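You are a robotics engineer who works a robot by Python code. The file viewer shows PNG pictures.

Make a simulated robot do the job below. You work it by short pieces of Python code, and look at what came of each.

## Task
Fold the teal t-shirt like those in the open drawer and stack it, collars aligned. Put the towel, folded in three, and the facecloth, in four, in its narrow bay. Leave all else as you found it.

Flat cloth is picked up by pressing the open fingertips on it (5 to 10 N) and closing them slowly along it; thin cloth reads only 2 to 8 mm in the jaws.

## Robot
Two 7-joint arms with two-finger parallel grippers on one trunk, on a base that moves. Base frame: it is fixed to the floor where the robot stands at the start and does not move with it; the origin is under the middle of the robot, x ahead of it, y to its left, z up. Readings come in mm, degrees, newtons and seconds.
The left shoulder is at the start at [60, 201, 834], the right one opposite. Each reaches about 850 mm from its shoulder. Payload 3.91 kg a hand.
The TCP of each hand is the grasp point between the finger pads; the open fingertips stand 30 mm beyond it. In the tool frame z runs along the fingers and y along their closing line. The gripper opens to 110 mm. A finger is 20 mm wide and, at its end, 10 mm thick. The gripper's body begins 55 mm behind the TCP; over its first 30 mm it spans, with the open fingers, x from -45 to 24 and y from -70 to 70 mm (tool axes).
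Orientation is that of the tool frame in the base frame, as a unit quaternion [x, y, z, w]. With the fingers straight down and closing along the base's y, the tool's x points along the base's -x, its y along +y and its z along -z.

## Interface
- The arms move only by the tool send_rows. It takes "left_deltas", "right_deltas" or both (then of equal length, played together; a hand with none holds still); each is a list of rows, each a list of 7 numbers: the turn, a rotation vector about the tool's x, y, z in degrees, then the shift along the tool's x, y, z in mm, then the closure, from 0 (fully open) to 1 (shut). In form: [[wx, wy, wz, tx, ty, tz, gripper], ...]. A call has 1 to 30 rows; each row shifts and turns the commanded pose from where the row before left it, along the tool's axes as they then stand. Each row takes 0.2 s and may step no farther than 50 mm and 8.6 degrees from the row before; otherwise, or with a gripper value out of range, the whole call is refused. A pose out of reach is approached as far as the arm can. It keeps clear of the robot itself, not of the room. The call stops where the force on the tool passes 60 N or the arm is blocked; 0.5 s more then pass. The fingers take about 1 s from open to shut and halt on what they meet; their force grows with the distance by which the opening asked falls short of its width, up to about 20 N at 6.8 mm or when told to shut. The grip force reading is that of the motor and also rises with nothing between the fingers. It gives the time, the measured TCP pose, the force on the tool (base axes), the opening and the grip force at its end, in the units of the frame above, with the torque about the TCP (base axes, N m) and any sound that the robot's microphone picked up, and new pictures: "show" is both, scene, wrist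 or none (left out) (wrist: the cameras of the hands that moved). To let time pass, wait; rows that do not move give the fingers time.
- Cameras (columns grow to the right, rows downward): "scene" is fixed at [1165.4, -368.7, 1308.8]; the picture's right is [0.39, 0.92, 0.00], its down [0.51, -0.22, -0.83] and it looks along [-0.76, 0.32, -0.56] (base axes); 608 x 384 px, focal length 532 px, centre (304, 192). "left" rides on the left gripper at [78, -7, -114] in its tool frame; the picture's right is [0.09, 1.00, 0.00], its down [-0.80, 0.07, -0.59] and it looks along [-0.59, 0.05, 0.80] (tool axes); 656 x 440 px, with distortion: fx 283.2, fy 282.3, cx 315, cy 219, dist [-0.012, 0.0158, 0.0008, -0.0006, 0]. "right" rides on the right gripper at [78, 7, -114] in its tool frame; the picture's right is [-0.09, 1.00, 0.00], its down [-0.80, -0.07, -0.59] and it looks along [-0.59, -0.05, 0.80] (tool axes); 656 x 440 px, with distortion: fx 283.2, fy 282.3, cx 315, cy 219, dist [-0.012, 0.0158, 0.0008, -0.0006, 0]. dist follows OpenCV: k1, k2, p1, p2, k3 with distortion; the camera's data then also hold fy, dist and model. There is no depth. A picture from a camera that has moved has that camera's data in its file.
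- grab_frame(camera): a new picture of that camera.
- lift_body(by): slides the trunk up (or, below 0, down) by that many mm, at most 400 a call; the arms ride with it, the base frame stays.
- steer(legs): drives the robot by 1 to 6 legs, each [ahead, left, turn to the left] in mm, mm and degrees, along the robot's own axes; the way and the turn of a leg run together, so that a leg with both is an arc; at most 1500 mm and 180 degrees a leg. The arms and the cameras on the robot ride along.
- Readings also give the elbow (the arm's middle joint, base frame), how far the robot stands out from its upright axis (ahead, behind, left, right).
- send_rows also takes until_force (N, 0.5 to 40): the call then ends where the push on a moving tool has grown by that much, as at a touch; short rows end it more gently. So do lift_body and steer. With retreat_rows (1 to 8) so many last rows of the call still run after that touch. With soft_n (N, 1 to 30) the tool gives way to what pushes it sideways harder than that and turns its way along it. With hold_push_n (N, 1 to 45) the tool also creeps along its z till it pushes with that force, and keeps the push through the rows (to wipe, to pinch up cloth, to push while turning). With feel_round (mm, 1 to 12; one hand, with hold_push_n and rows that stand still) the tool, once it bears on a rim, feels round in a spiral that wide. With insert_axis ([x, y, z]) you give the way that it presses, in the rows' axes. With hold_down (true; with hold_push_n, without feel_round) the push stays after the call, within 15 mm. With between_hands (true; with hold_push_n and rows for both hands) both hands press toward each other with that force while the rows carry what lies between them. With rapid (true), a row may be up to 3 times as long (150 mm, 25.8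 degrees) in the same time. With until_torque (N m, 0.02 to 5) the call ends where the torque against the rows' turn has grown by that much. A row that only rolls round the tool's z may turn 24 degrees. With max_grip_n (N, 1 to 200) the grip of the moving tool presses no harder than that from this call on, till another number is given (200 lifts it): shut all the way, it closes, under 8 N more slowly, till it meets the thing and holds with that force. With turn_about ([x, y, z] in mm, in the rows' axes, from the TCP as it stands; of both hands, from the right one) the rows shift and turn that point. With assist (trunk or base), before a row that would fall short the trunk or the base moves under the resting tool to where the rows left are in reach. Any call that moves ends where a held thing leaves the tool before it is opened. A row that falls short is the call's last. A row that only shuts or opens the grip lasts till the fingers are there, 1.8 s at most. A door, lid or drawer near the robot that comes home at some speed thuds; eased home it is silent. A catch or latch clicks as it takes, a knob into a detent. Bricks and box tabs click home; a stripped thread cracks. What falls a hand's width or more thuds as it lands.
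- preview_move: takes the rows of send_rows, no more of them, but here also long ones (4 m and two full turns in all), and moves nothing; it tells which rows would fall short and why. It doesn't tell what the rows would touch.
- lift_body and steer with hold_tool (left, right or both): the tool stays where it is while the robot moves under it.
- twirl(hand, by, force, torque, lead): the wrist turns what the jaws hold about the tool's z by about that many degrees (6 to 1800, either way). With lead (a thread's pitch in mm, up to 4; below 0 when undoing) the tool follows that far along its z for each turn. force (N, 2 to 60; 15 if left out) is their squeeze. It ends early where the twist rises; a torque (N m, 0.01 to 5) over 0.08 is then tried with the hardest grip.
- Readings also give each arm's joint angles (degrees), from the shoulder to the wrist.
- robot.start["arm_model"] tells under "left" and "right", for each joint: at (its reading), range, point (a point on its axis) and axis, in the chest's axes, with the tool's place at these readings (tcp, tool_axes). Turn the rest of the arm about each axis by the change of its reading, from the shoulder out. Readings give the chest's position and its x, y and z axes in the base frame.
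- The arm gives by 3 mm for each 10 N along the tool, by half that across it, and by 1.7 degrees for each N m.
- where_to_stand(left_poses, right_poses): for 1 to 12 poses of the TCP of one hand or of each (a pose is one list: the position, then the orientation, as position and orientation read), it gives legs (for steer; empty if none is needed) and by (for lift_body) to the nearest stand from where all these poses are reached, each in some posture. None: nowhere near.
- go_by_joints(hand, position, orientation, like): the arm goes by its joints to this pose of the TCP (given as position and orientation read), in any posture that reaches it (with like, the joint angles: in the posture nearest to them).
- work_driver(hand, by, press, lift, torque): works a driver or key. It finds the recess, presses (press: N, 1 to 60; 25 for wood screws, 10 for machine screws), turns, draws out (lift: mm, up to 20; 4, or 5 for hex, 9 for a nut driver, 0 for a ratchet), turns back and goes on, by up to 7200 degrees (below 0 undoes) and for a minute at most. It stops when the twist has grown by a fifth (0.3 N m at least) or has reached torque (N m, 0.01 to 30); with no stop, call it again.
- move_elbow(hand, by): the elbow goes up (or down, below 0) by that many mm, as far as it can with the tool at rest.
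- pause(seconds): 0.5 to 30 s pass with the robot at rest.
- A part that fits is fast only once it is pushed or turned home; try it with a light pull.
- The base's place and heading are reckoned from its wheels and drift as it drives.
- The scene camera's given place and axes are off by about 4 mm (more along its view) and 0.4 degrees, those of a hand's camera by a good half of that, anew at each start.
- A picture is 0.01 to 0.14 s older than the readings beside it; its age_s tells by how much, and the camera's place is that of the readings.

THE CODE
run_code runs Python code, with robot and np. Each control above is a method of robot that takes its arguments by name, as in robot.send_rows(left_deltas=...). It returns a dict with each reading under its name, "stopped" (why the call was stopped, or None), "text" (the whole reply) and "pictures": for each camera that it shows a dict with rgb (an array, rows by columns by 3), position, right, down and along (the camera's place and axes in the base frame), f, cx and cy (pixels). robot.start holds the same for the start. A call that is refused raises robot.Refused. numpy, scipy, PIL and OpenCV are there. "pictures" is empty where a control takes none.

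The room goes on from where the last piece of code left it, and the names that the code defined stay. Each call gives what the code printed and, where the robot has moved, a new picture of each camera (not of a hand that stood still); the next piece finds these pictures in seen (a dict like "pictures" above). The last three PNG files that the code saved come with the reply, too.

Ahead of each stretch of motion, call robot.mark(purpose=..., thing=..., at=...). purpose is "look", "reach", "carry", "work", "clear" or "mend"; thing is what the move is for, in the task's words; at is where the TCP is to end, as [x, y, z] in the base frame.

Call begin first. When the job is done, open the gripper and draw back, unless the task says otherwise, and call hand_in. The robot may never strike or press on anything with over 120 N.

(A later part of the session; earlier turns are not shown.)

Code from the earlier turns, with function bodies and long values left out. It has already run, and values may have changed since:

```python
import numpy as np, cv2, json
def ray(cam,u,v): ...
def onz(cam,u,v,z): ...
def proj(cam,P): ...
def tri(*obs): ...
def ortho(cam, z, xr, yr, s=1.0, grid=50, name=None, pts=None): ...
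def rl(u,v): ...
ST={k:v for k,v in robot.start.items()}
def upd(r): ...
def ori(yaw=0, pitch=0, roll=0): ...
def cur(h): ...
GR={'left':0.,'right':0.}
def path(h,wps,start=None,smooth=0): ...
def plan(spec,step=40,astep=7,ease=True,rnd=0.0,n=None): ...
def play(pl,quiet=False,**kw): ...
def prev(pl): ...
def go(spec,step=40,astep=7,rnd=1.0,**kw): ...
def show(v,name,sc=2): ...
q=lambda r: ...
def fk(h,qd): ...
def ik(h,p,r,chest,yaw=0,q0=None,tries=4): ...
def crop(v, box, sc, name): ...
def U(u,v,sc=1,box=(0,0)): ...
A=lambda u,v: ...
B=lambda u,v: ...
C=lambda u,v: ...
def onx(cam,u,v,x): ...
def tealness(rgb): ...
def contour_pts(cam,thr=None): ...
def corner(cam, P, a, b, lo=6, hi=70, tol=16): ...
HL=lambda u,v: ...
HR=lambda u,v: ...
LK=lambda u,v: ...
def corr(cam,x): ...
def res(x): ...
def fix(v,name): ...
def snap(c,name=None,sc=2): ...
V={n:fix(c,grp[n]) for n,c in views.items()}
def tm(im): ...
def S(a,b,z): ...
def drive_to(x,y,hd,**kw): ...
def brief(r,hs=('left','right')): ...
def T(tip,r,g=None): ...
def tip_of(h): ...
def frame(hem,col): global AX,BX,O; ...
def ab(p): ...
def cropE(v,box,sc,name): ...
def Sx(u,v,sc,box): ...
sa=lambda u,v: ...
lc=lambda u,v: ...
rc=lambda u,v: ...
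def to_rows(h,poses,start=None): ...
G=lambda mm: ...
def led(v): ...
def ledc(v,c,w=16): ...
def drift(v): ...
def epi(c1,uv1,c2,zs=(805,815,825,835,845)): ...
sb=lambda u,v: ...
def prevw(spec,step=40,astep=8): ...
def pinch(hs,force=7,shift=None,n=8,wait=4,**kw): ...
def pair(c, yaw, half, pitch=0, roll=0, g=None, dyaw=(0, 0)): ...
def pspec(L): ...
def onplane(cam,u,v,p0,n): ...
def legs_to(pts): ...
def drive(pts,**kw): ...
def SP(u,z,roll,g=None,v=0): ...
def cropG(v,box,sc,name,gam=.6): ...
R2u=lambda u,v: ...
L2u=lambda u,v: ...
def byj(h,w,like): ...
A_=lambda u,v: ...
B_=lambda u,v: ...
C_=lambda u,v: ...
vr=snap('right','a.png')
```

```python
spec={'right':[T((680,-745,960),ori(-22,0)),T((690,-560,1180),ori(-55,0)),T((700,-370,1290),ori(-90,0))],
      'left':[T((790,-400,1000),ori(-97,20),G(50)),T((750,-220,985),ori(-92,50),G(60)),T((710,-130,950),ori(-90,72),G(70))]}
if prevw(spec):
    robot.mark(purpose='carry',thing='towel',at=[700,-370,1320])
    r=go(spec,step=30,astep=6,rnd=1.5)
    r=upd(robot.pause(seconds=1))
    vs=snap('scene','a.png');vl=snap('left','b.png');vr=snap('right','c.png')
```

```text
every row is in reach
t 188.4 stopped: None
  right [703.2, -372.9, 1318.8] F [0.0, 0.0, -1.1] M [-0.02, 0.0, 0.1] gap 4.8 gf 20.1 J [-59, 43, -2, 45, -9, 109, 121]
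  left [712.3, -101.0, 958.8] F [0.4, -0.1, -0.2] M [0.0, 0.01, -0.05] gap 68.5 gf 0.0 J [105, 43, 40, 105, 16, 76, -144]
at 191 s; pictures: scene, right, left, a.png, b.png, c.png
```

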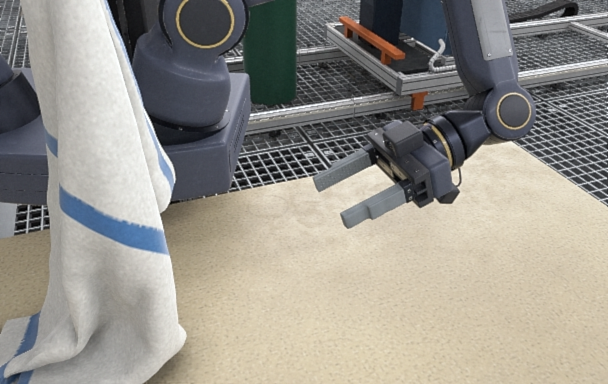

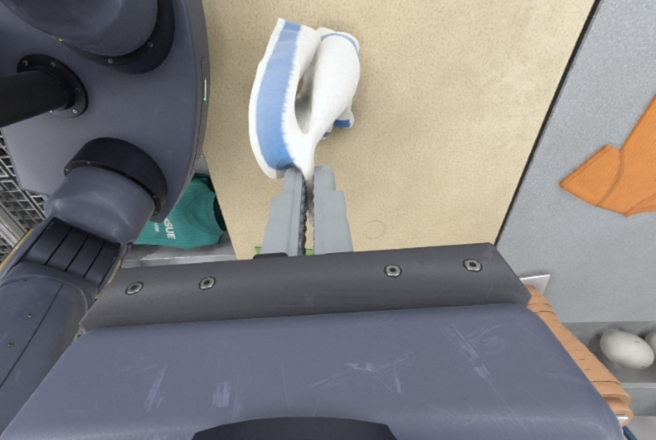

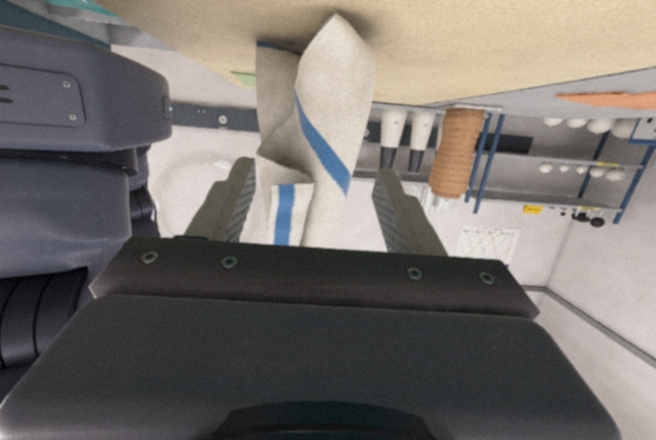

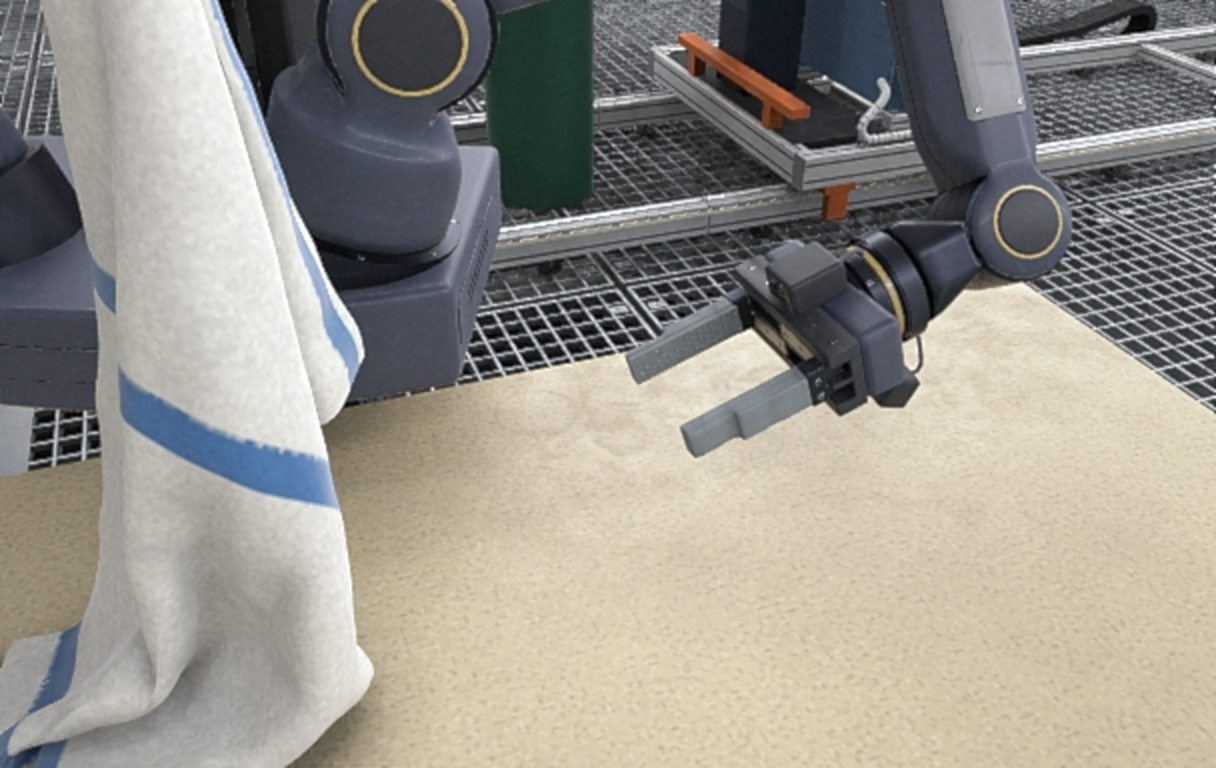

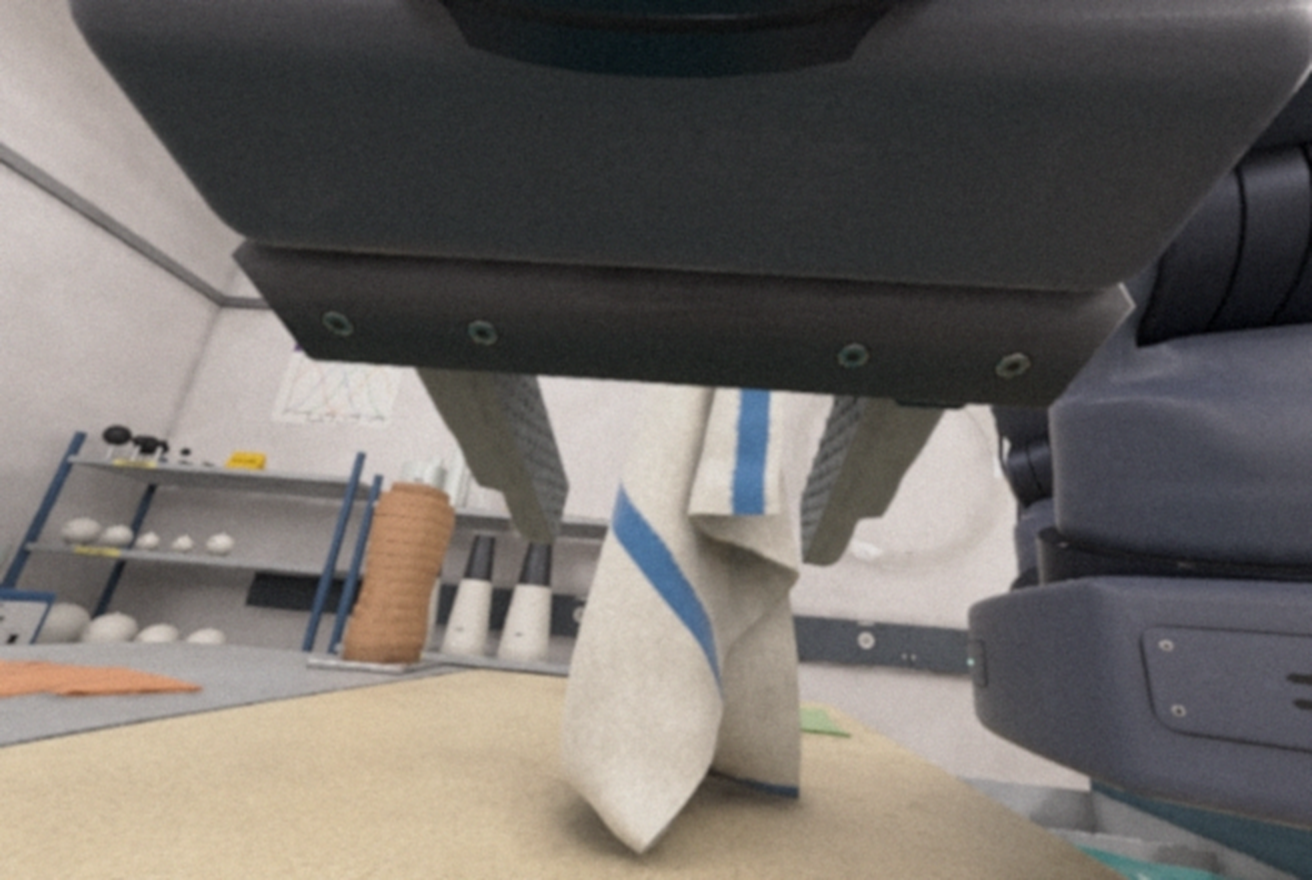

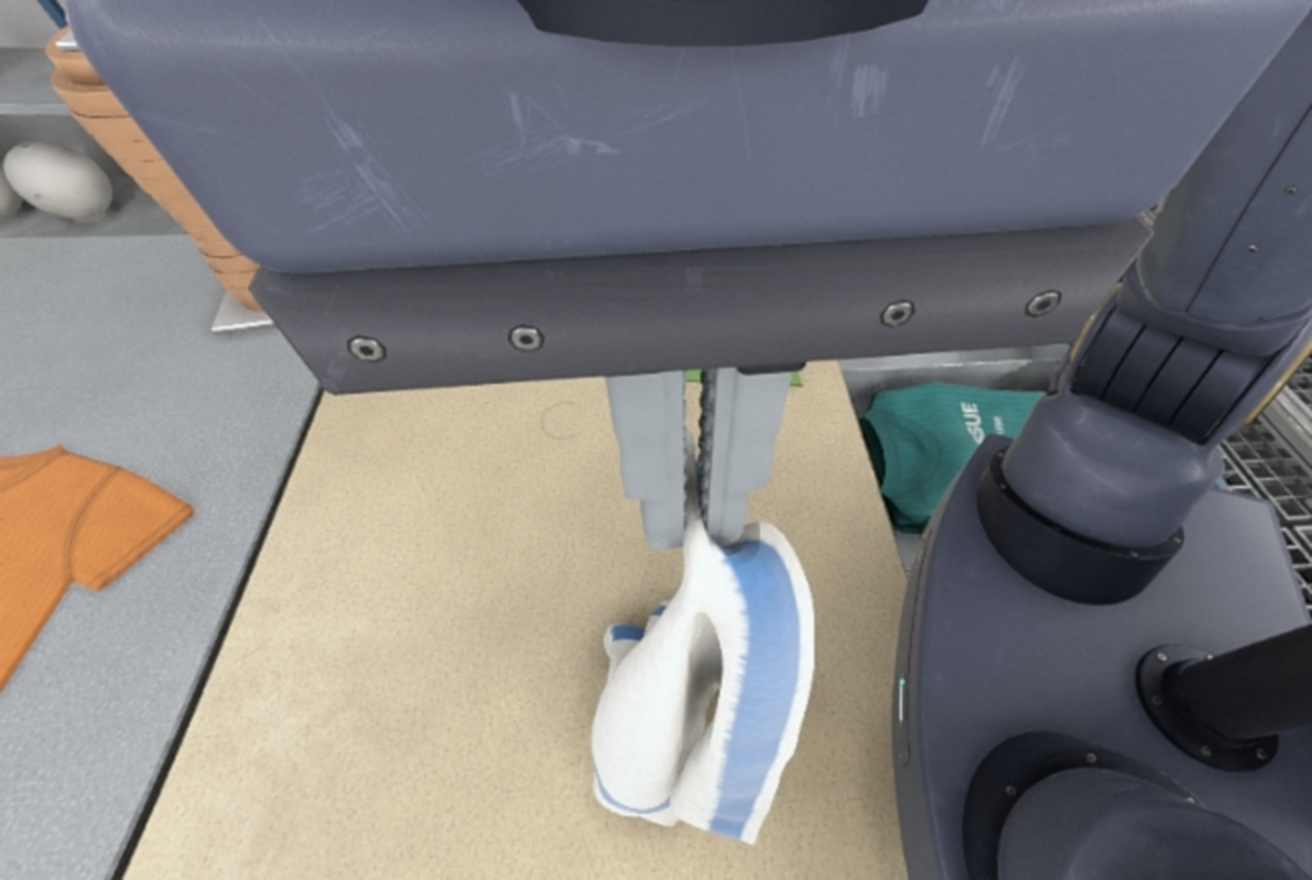

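```python
S2=lambda u,v:(vs,(u-.5)/2,(v-.5)/2);R2u=lambda u,v:(vr,*U(u,v,2));L2u=lambda u,v:(vl,*U(u,v,2))
print('Ca',tri(L2u(778,514),R2u(755,842)),tri(L2u(778,514),R2u(755,842),S2(365,352)))
print('stripe in',tri(L2u(732,515),R2u(711,831)),'out',tri(L2u(764,515),R2u(741,838)))
print('fold',tri(L2u(690,515),R2u(672,812)),tri(L2u(690,515),S2(324,424)))
crop(vl,(290,180,430,320),7,'a.png');crop(vs,(110,60,220,240),6,'b.png');crop(vr,(280,250,420,440),6,'c.png')
print(tip_of('right'))
```

```text
Ca (array([ 663.3, -293.3,  988. ]), [2.2, 2.2]) (array([ 662.8, -292.8,  990.2]), [2.6, 3.1, 2.8])
stripe in (array([ 690. , -301.9,  987.2]), [2.9, 2.9]) out (array([ 671.5, -296.2,  987.4]), [2.7, 2.7])
fold (array([ 714.8, -314.8,  987.9]), [2.5, 2.5]) (array([ 713. , -324.3,  988.9]), [1.0, 1.0])
[ 703.03099471 -372.44493164 1288.70156042]
at 191 s; pictures: a.png, b.png, c.png
```

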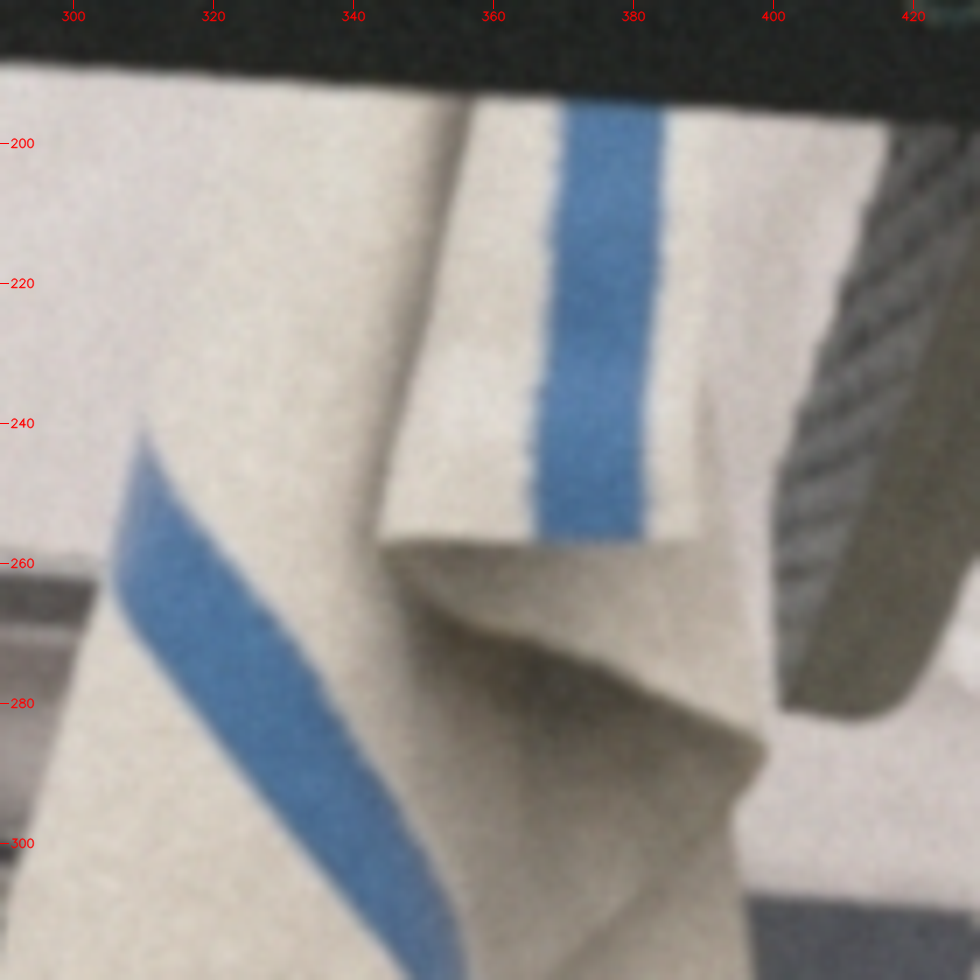

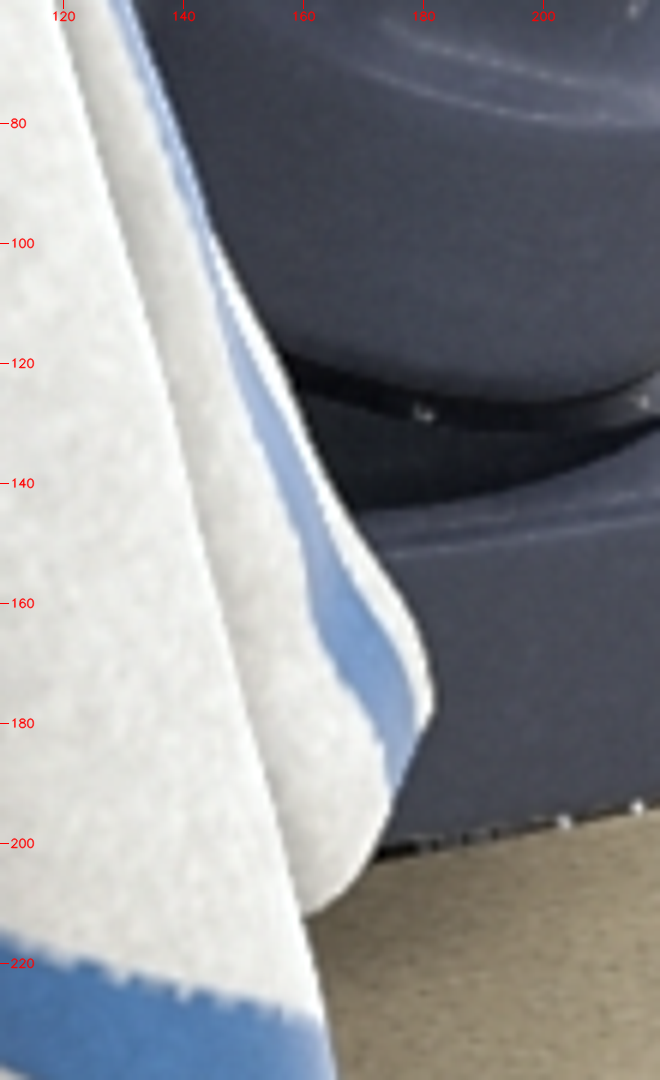

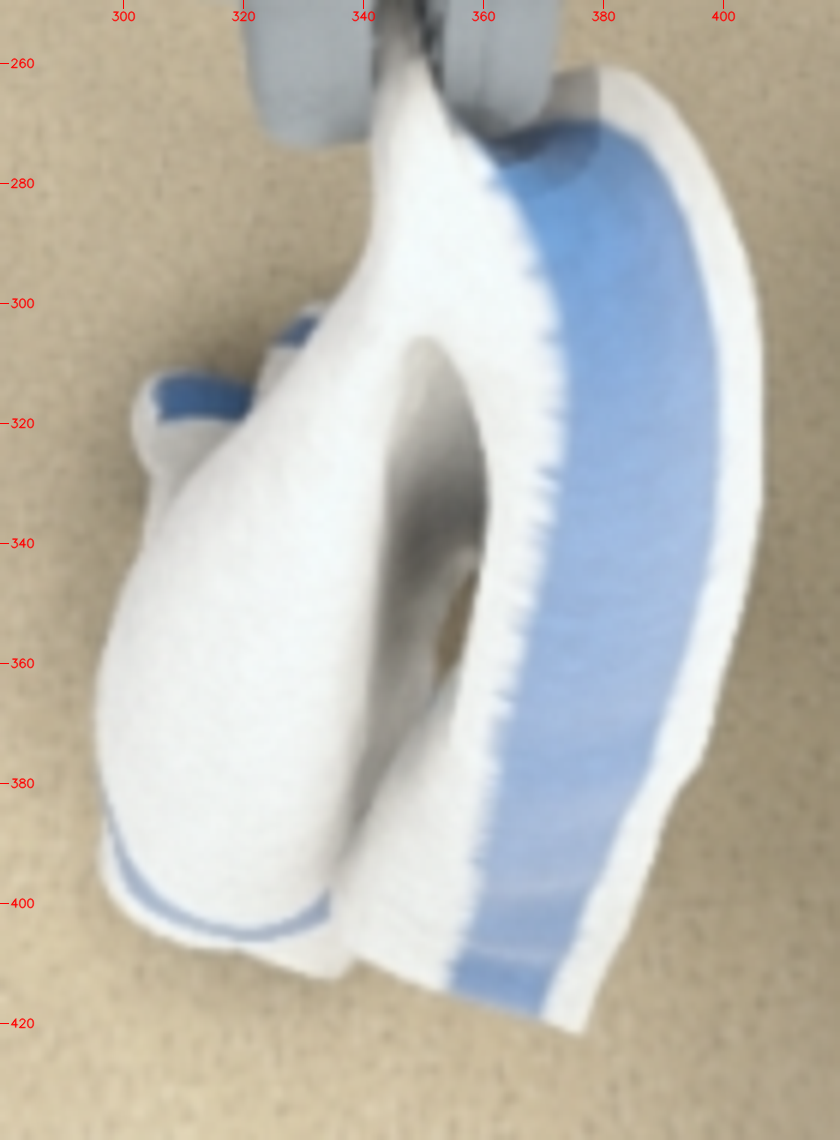

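```python
spec={'right':[T((765,-445,1275),ori(-140,0))],'left':[T((765,-215,1010),ori(-78,65),G(44))]}
if prevw(spec):
    robot.mark(purpose='reach',thing='towel',at=[765,-215,1020])
    r=go(spec,step=18,astep=5,rnd=1.5)
    r=upd(robot.pause(seconds=1))
    vs=snap('scene','a.png');vl=snap('left','b.png');vr=snap('right','c.png')
```

```text
every row is in reach
t 194.2 stopped: None
  right [765.1, -445.2, 1304.9] F [0.1, 0.2, -0.8] M [-0.01, 0.03, 0.11] gap 4.8 gf 19.9 J [-53, 48, -14, 37, -5, 110, 157]
  left [759.4, -188.4, 1022.7] F [0.5, 0.1, -0.3] M [-0.03, 0.02, -0.05] gap 45.1 gf 0.1 J [104, 26, 51, 122, 36, 56, -139]
at 196 s; pictures: scene, right, left, a.png, b.png, c.png
```

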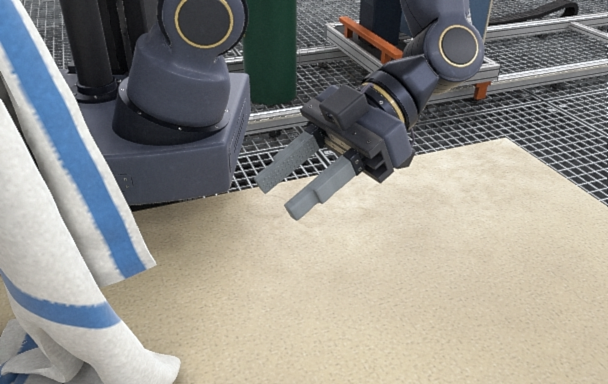

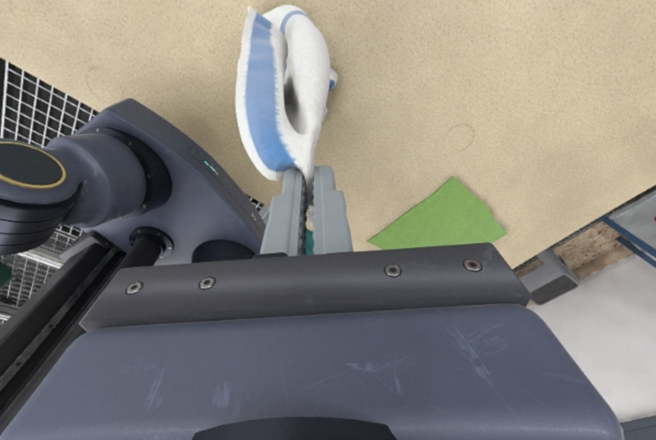

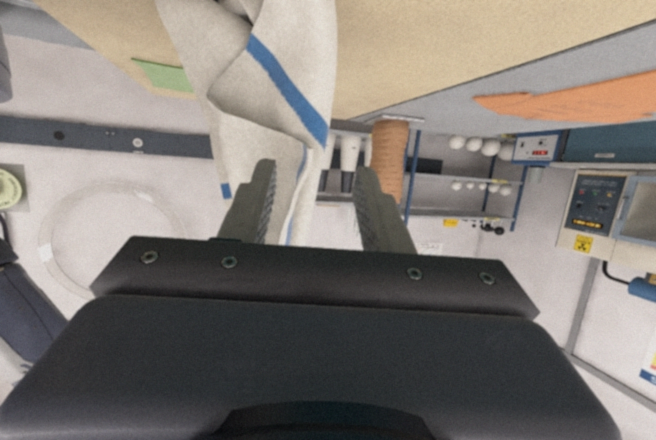

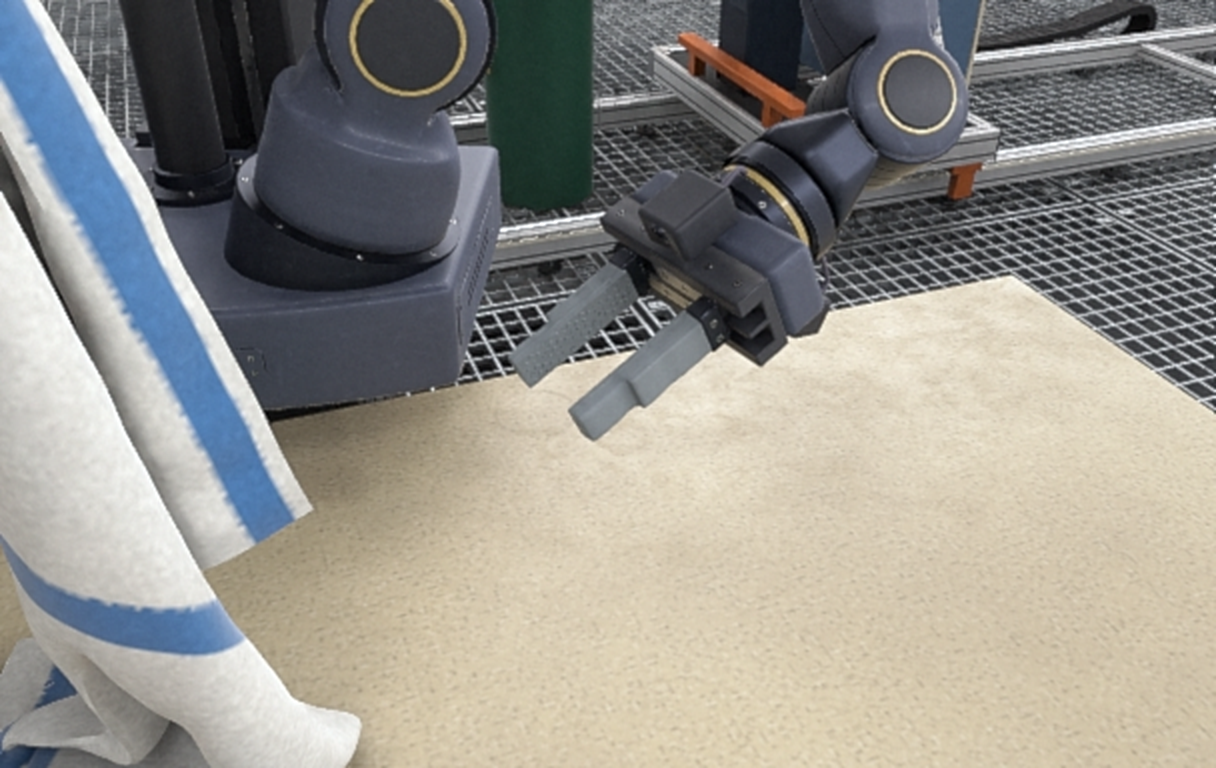

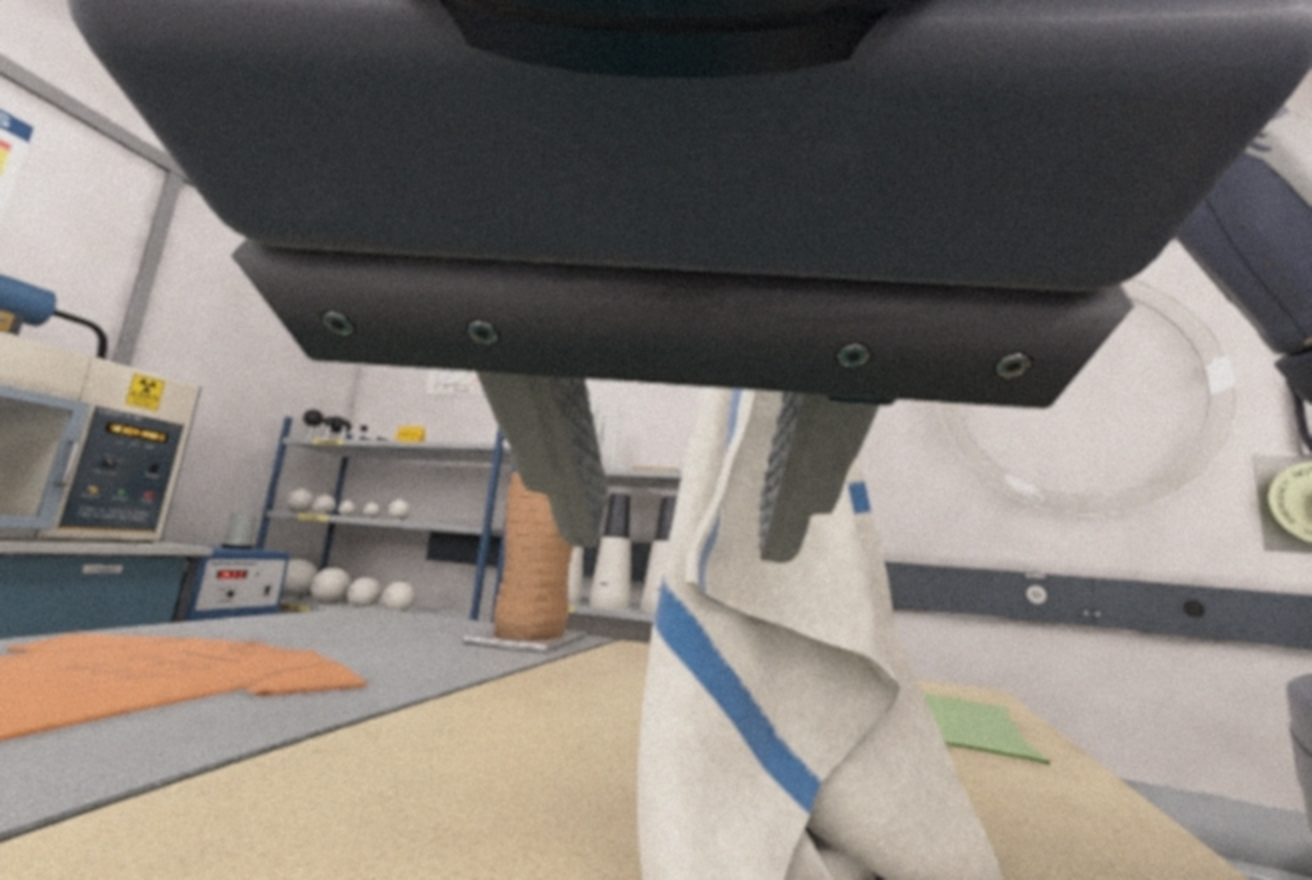

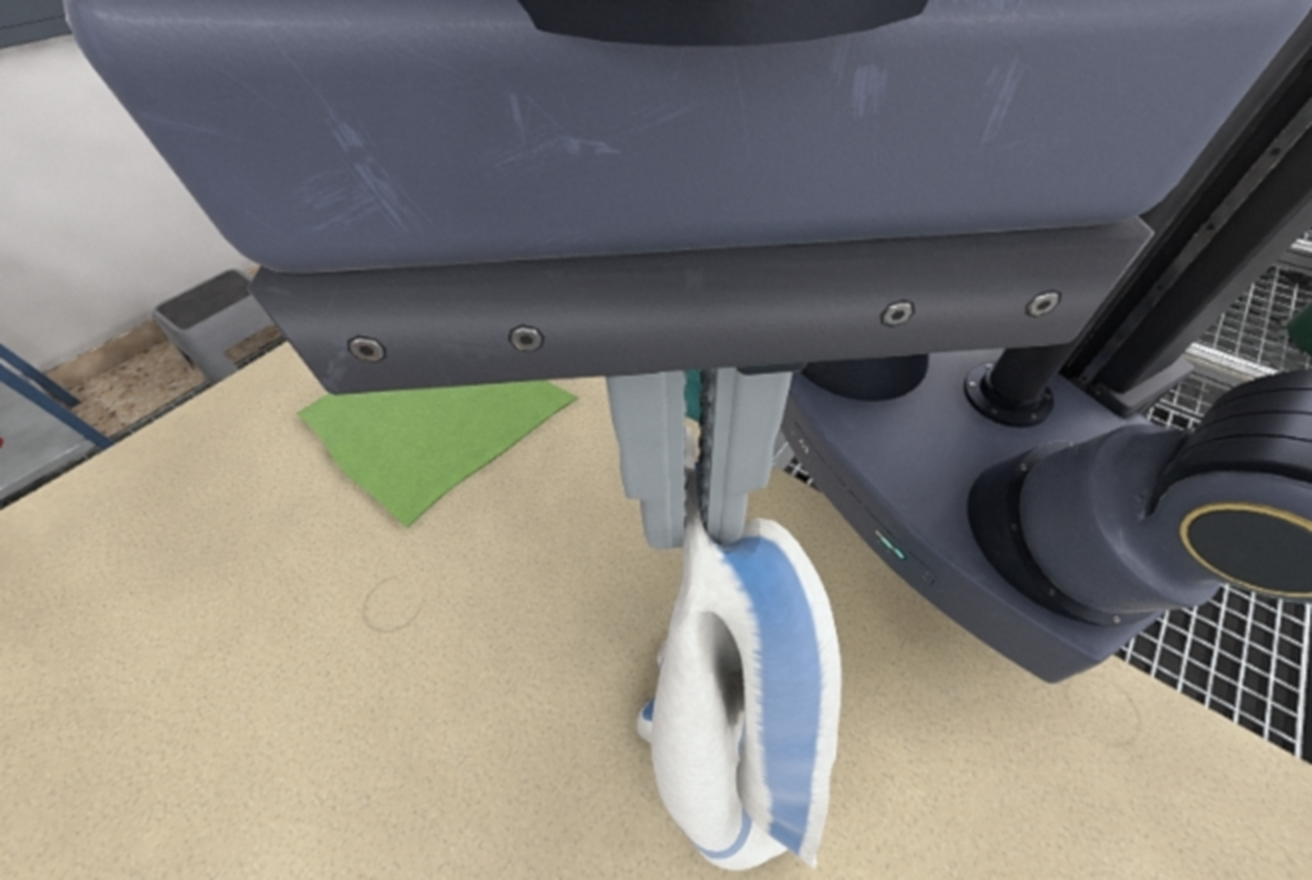

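```python
print('Ca',tri(R2u(816,867),S2(313,510)),tri(L2u(690,580),S2(313,510)),tri(L2u(690,580),R2u(816,867),S2(313,510)))
print('stripe in',tri(R2u(770,835),S2(253,543)),'out',tri(R2u(800,856),S2(296,519)))
print(tip_of('left'))
crop(vl,(310,190,420,320),7,'a.png')
```

```text
Ca (array([ 793.3, -339.5, 1001.5]), [3.0, 3.0]) (array([ 787.8, -341.2,  991. ]), [4.2, 4.2]) (array([ 789.5, -338.4,  991.7]), [3.8, 4.3, 5.9])
stripe in (array([ 794.6, -367.4,  992.6]), [1.9, 1.9]) out (array([ 793.8, -348.2,  999.1]), [1.9, 1.9])
[ 765.29752447 -215.00257285 1010.03940294]
at 196 s; pictures: a.png
```

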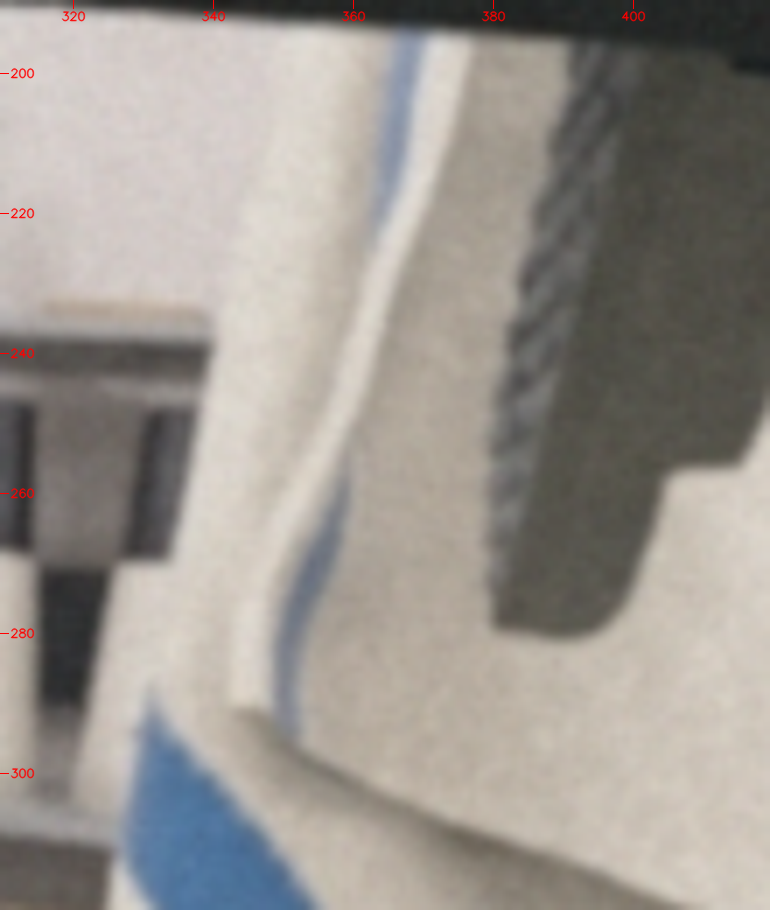

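```python
print(tri(L2u(688,581),R2u(816,867)))
spec={'left':[T((784,-300,1020),ori(-87,72),G(38)),T((787,-371,997),ori(-87,72),G(38))]}
if prevw(spec):
    robot.mark(purpose='reach',thing='towel',at=list(map(float,spec['left'][-1][0])))
    r=go(spec,step=22,astep=5,rnd=1)
    vs=snap('scene','a.png');vl=snap('left','b.png')
```

```text
(array([ 790.9, -334.6,  987.5]), [0.9, 0.9])
every row is in reach
t 198.0 stopped: None
  left [785.0, -342.7, 1006.3] F [0.4, 0.1, -0.3] M [-0.03, 0.01, -0.03] gap 39.2 gf 0.1 J [78, 44, 53, 122, 38, 36, -136]
at 198 s; pictures: scene, left, a.png, b.png
```

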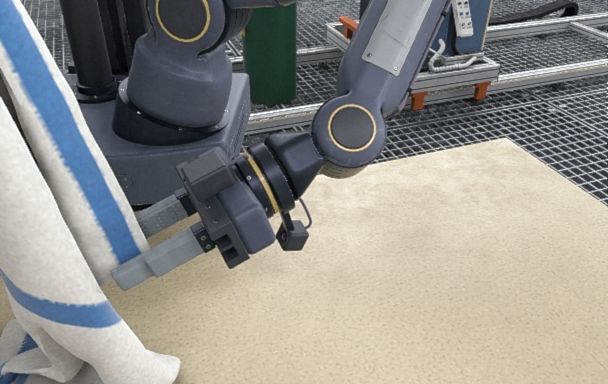

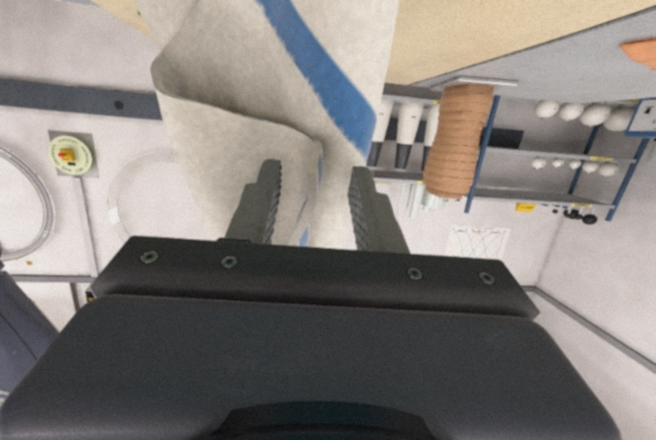

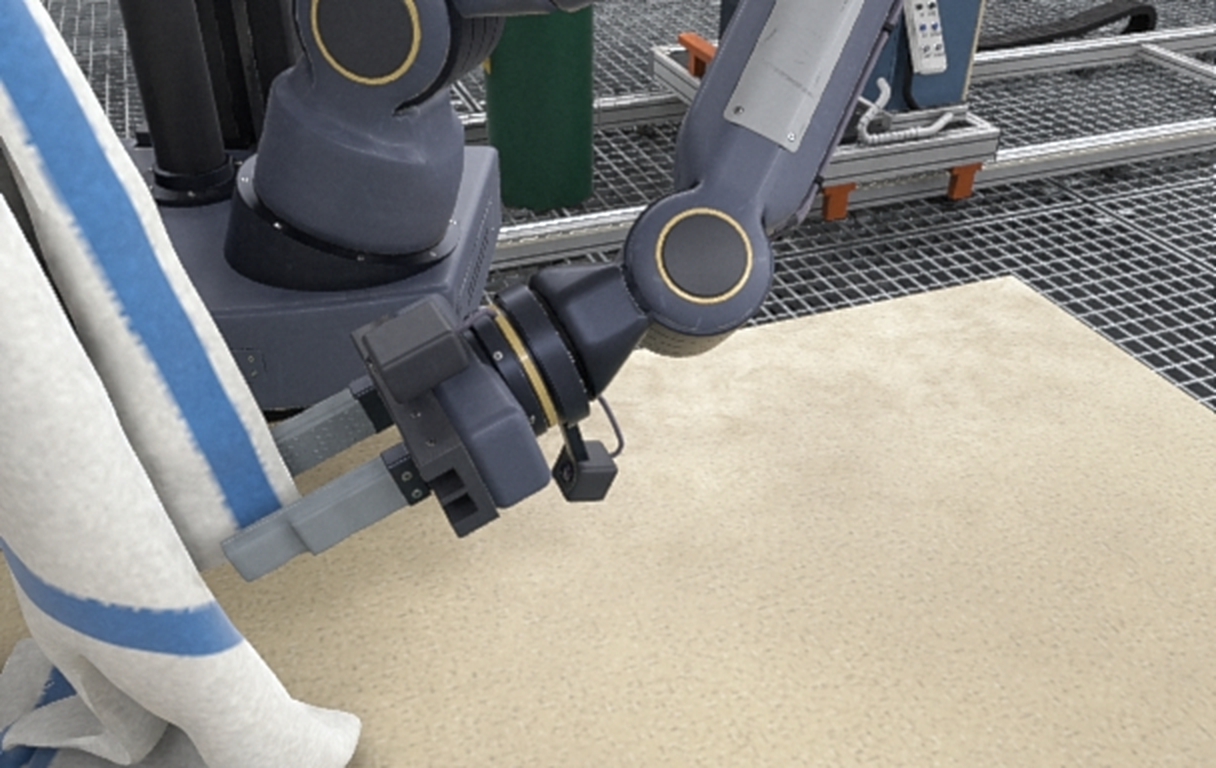

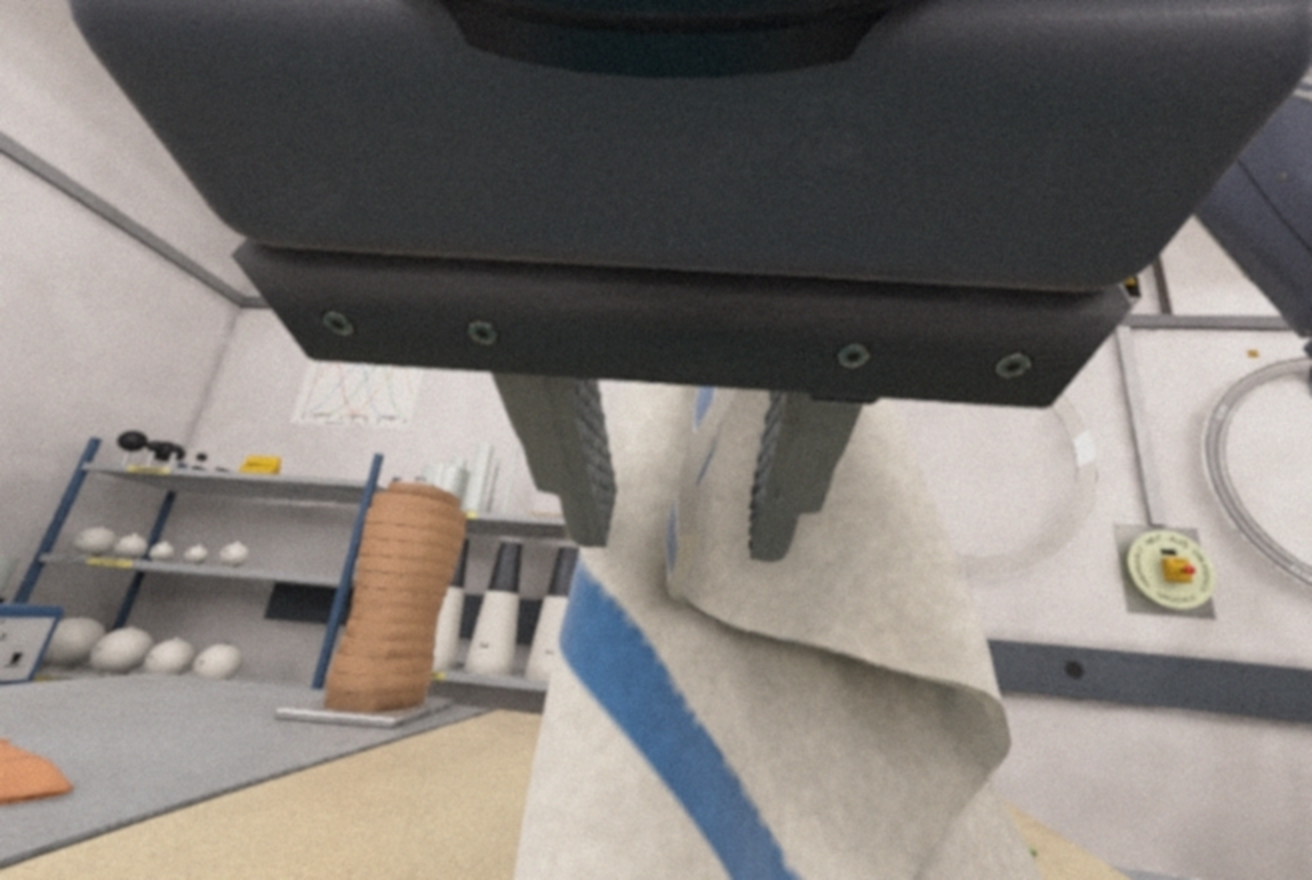

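```python
robot.mark(purpose='reach',thing='towel',at=list(map(float,ST['left_position'])))
r=upd(robot.send_rows(left_deltas=[[0,0,0,0,0,0,1.],[0,0,0,0,0,0,1.]]));GR['left']=1.;brief(r,['left'])
def CH(x,y,z):
    c_=np.array(ST['chest position']);a=np.array(ST['chest axes']);hd_=np.arctan2(a[0,1],a[0,0])
    return np.array([c_[0]+x*np.cos(hd_)-y*np.sin(hd_),c_[1]+x*np.sin(hd_)+y*np.cos(hd_),z])
def HD(): a=np.array(ST['chest axes']);return np.degrees(np.arctan2(a[0,1],a[0,0]))
hd=HD()
spec={'left':[T((800,-340,1110),ori(-97,42,5)),T(CH(440,140,1260),ori(hd-90,5,20))],
      'right':[T((750,-520,1275),ori(-128,0,8)),T(CH(440,-140,1260),ori(hd-90,0,20))]}
print(spec['left'][-1][0],spec['right'][-1][0])
if 1.5<r['left_finger_gap']<7 and prevw(spec):
    robot.mark(purpose='work',thing='towel',at=list(map(float,spec['left'][-1][0])))
    r=go(spec,step=25,astep=6,rnd=1.5)
    vs=snap('scene','a.png',1.5);vl=snap('left','b.png',1.5)
```

```text
t 198.9 stopped: None
  left [785.1, -342.7, 1006.4] F [0.5, 0.1, -0.2] M [-0.03, 0.02, -0.05] gap 3.3 gf 20.1 J [78, 44, 53, 122, 38, 36, -135]
[ 781.08623017 -411.42303061 1288.0835042 ] [ 663.24360028 -668.12337107 1288.19077862]
every row is in reach
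t 203.0 stopped: None
  left [779.7, -412.1, 1288.3] F [0.4, 0.0, -0.3] M [0.0, 0.09, 0.03] gap 3.3 gf 20.1 J [31, 11, 70, 88, -34, 82, -52]
  right [662.1, -668.7, 1287.3] F [0.3, 0.1, -0.6] M [0.06, 0.06, -0.04] gap 4.8 gf 20.0 J [-45, 7, -16, 88, -25, 78, 120]
at 203 s; pictures: scene, right, left, a.png, b.png
```

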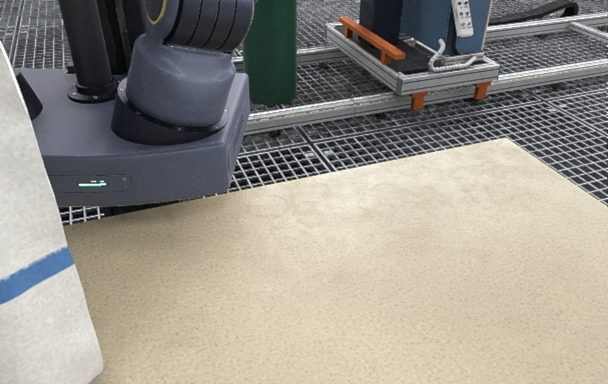

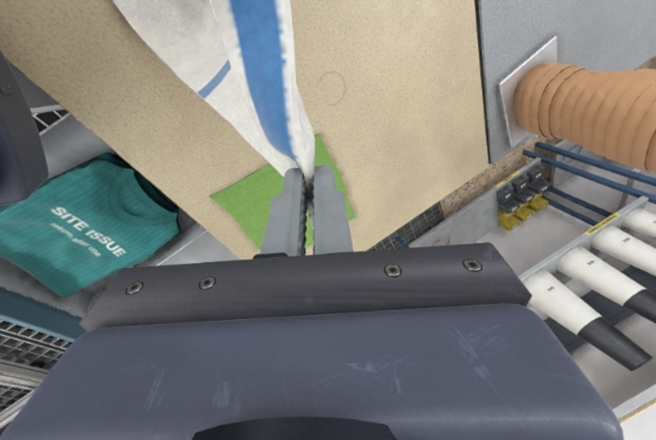

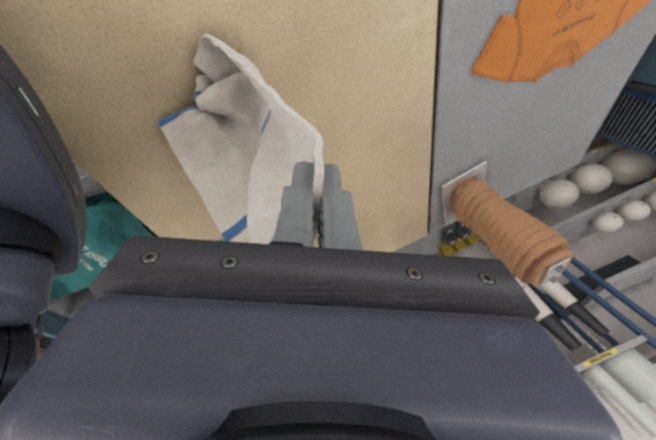

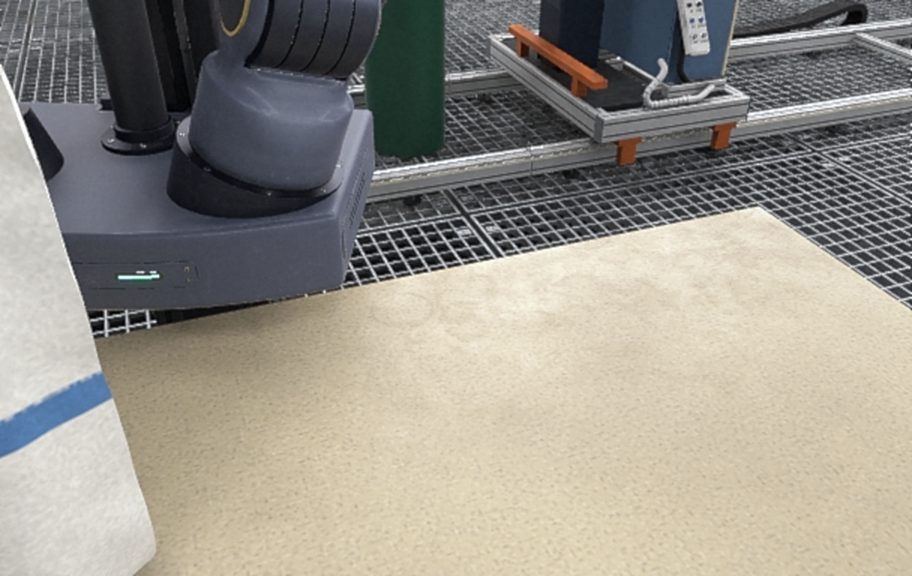

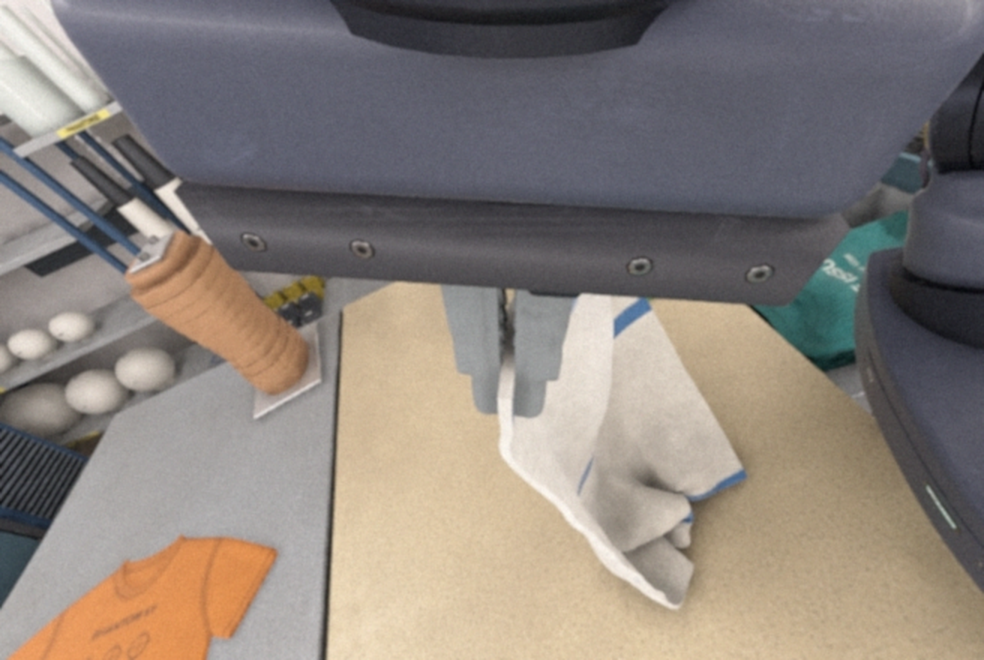

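```python
spec={'left':[T(CH(420,145,1425),ori(hd-90,0,45))],'right':[T(CH(420,-145,1425),ori(hd-90,0,45))]}
if prevw(spec):
    robot.mark(purpose='work',thing='towel',at=list(map(float,spec['left'][-1][0])))
    r=go(spec,step=28,astep=6)
    pl=plan({'left':[T(CH(420,168,1425),ori(hd-90,0,45))],'right':[T(CH(420,-168,1425),ori(hd-90,0,45))]},n=10,ease=False)
    r=play(pl,until_force=1.2)
    print(np.linalg.norm(tip_of('left')-tip_of('right')))
    vs=snap('scene','a.png',1.5);vl=snap('left','b.png',1.5)
```

```text
every row is in reach
t 205.9 stopped: None
  left [752.1, -397.3, 1446.2] F [0.4, -0.2, -0.8] M [0.02, 0.07, 0.0] gap 3.3 gf 19.9 J [35, -10, 70, 77, -30, 78, -63]
  right [631.5, -660.2, 1446.9] F [0.1, -0.1, -0.7] M [0.08, 0.07, 0.03] gap 4.8 gf 20.0 J [-54, -2, -6, 77, -44, 84, 126]
t 207.8 stopped: stopped in row 7 (left hand): the force on the tool changed by as much as was asked; the commanded pose now lies on the row's line, as far along as the tool got
  !! stopped in row 7 (left hand): the force on the tool changed by as much as was asked; the commanded pose now lies on the row's line, as far along as the tool got
  left [756.8, -387.4, 1446.1] F [0.2, -0.8, -0.8] M [0.0, 0.09, -0.03] gap 3.3 gf 19.3 J [33, -11, 65, 77, -28, 77, -66]
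  right [627.1, -671.8, 1446.4] F [0.7, 0.9, -0.7] M [0.08, 0.06, 0.01] gap 4.8 gf 19.9 J [-53, -3, -6, 77, -44, 83, 125]
312.4734239857741
at 208 s; pictures: scene, right, left, a.png, b.png
```

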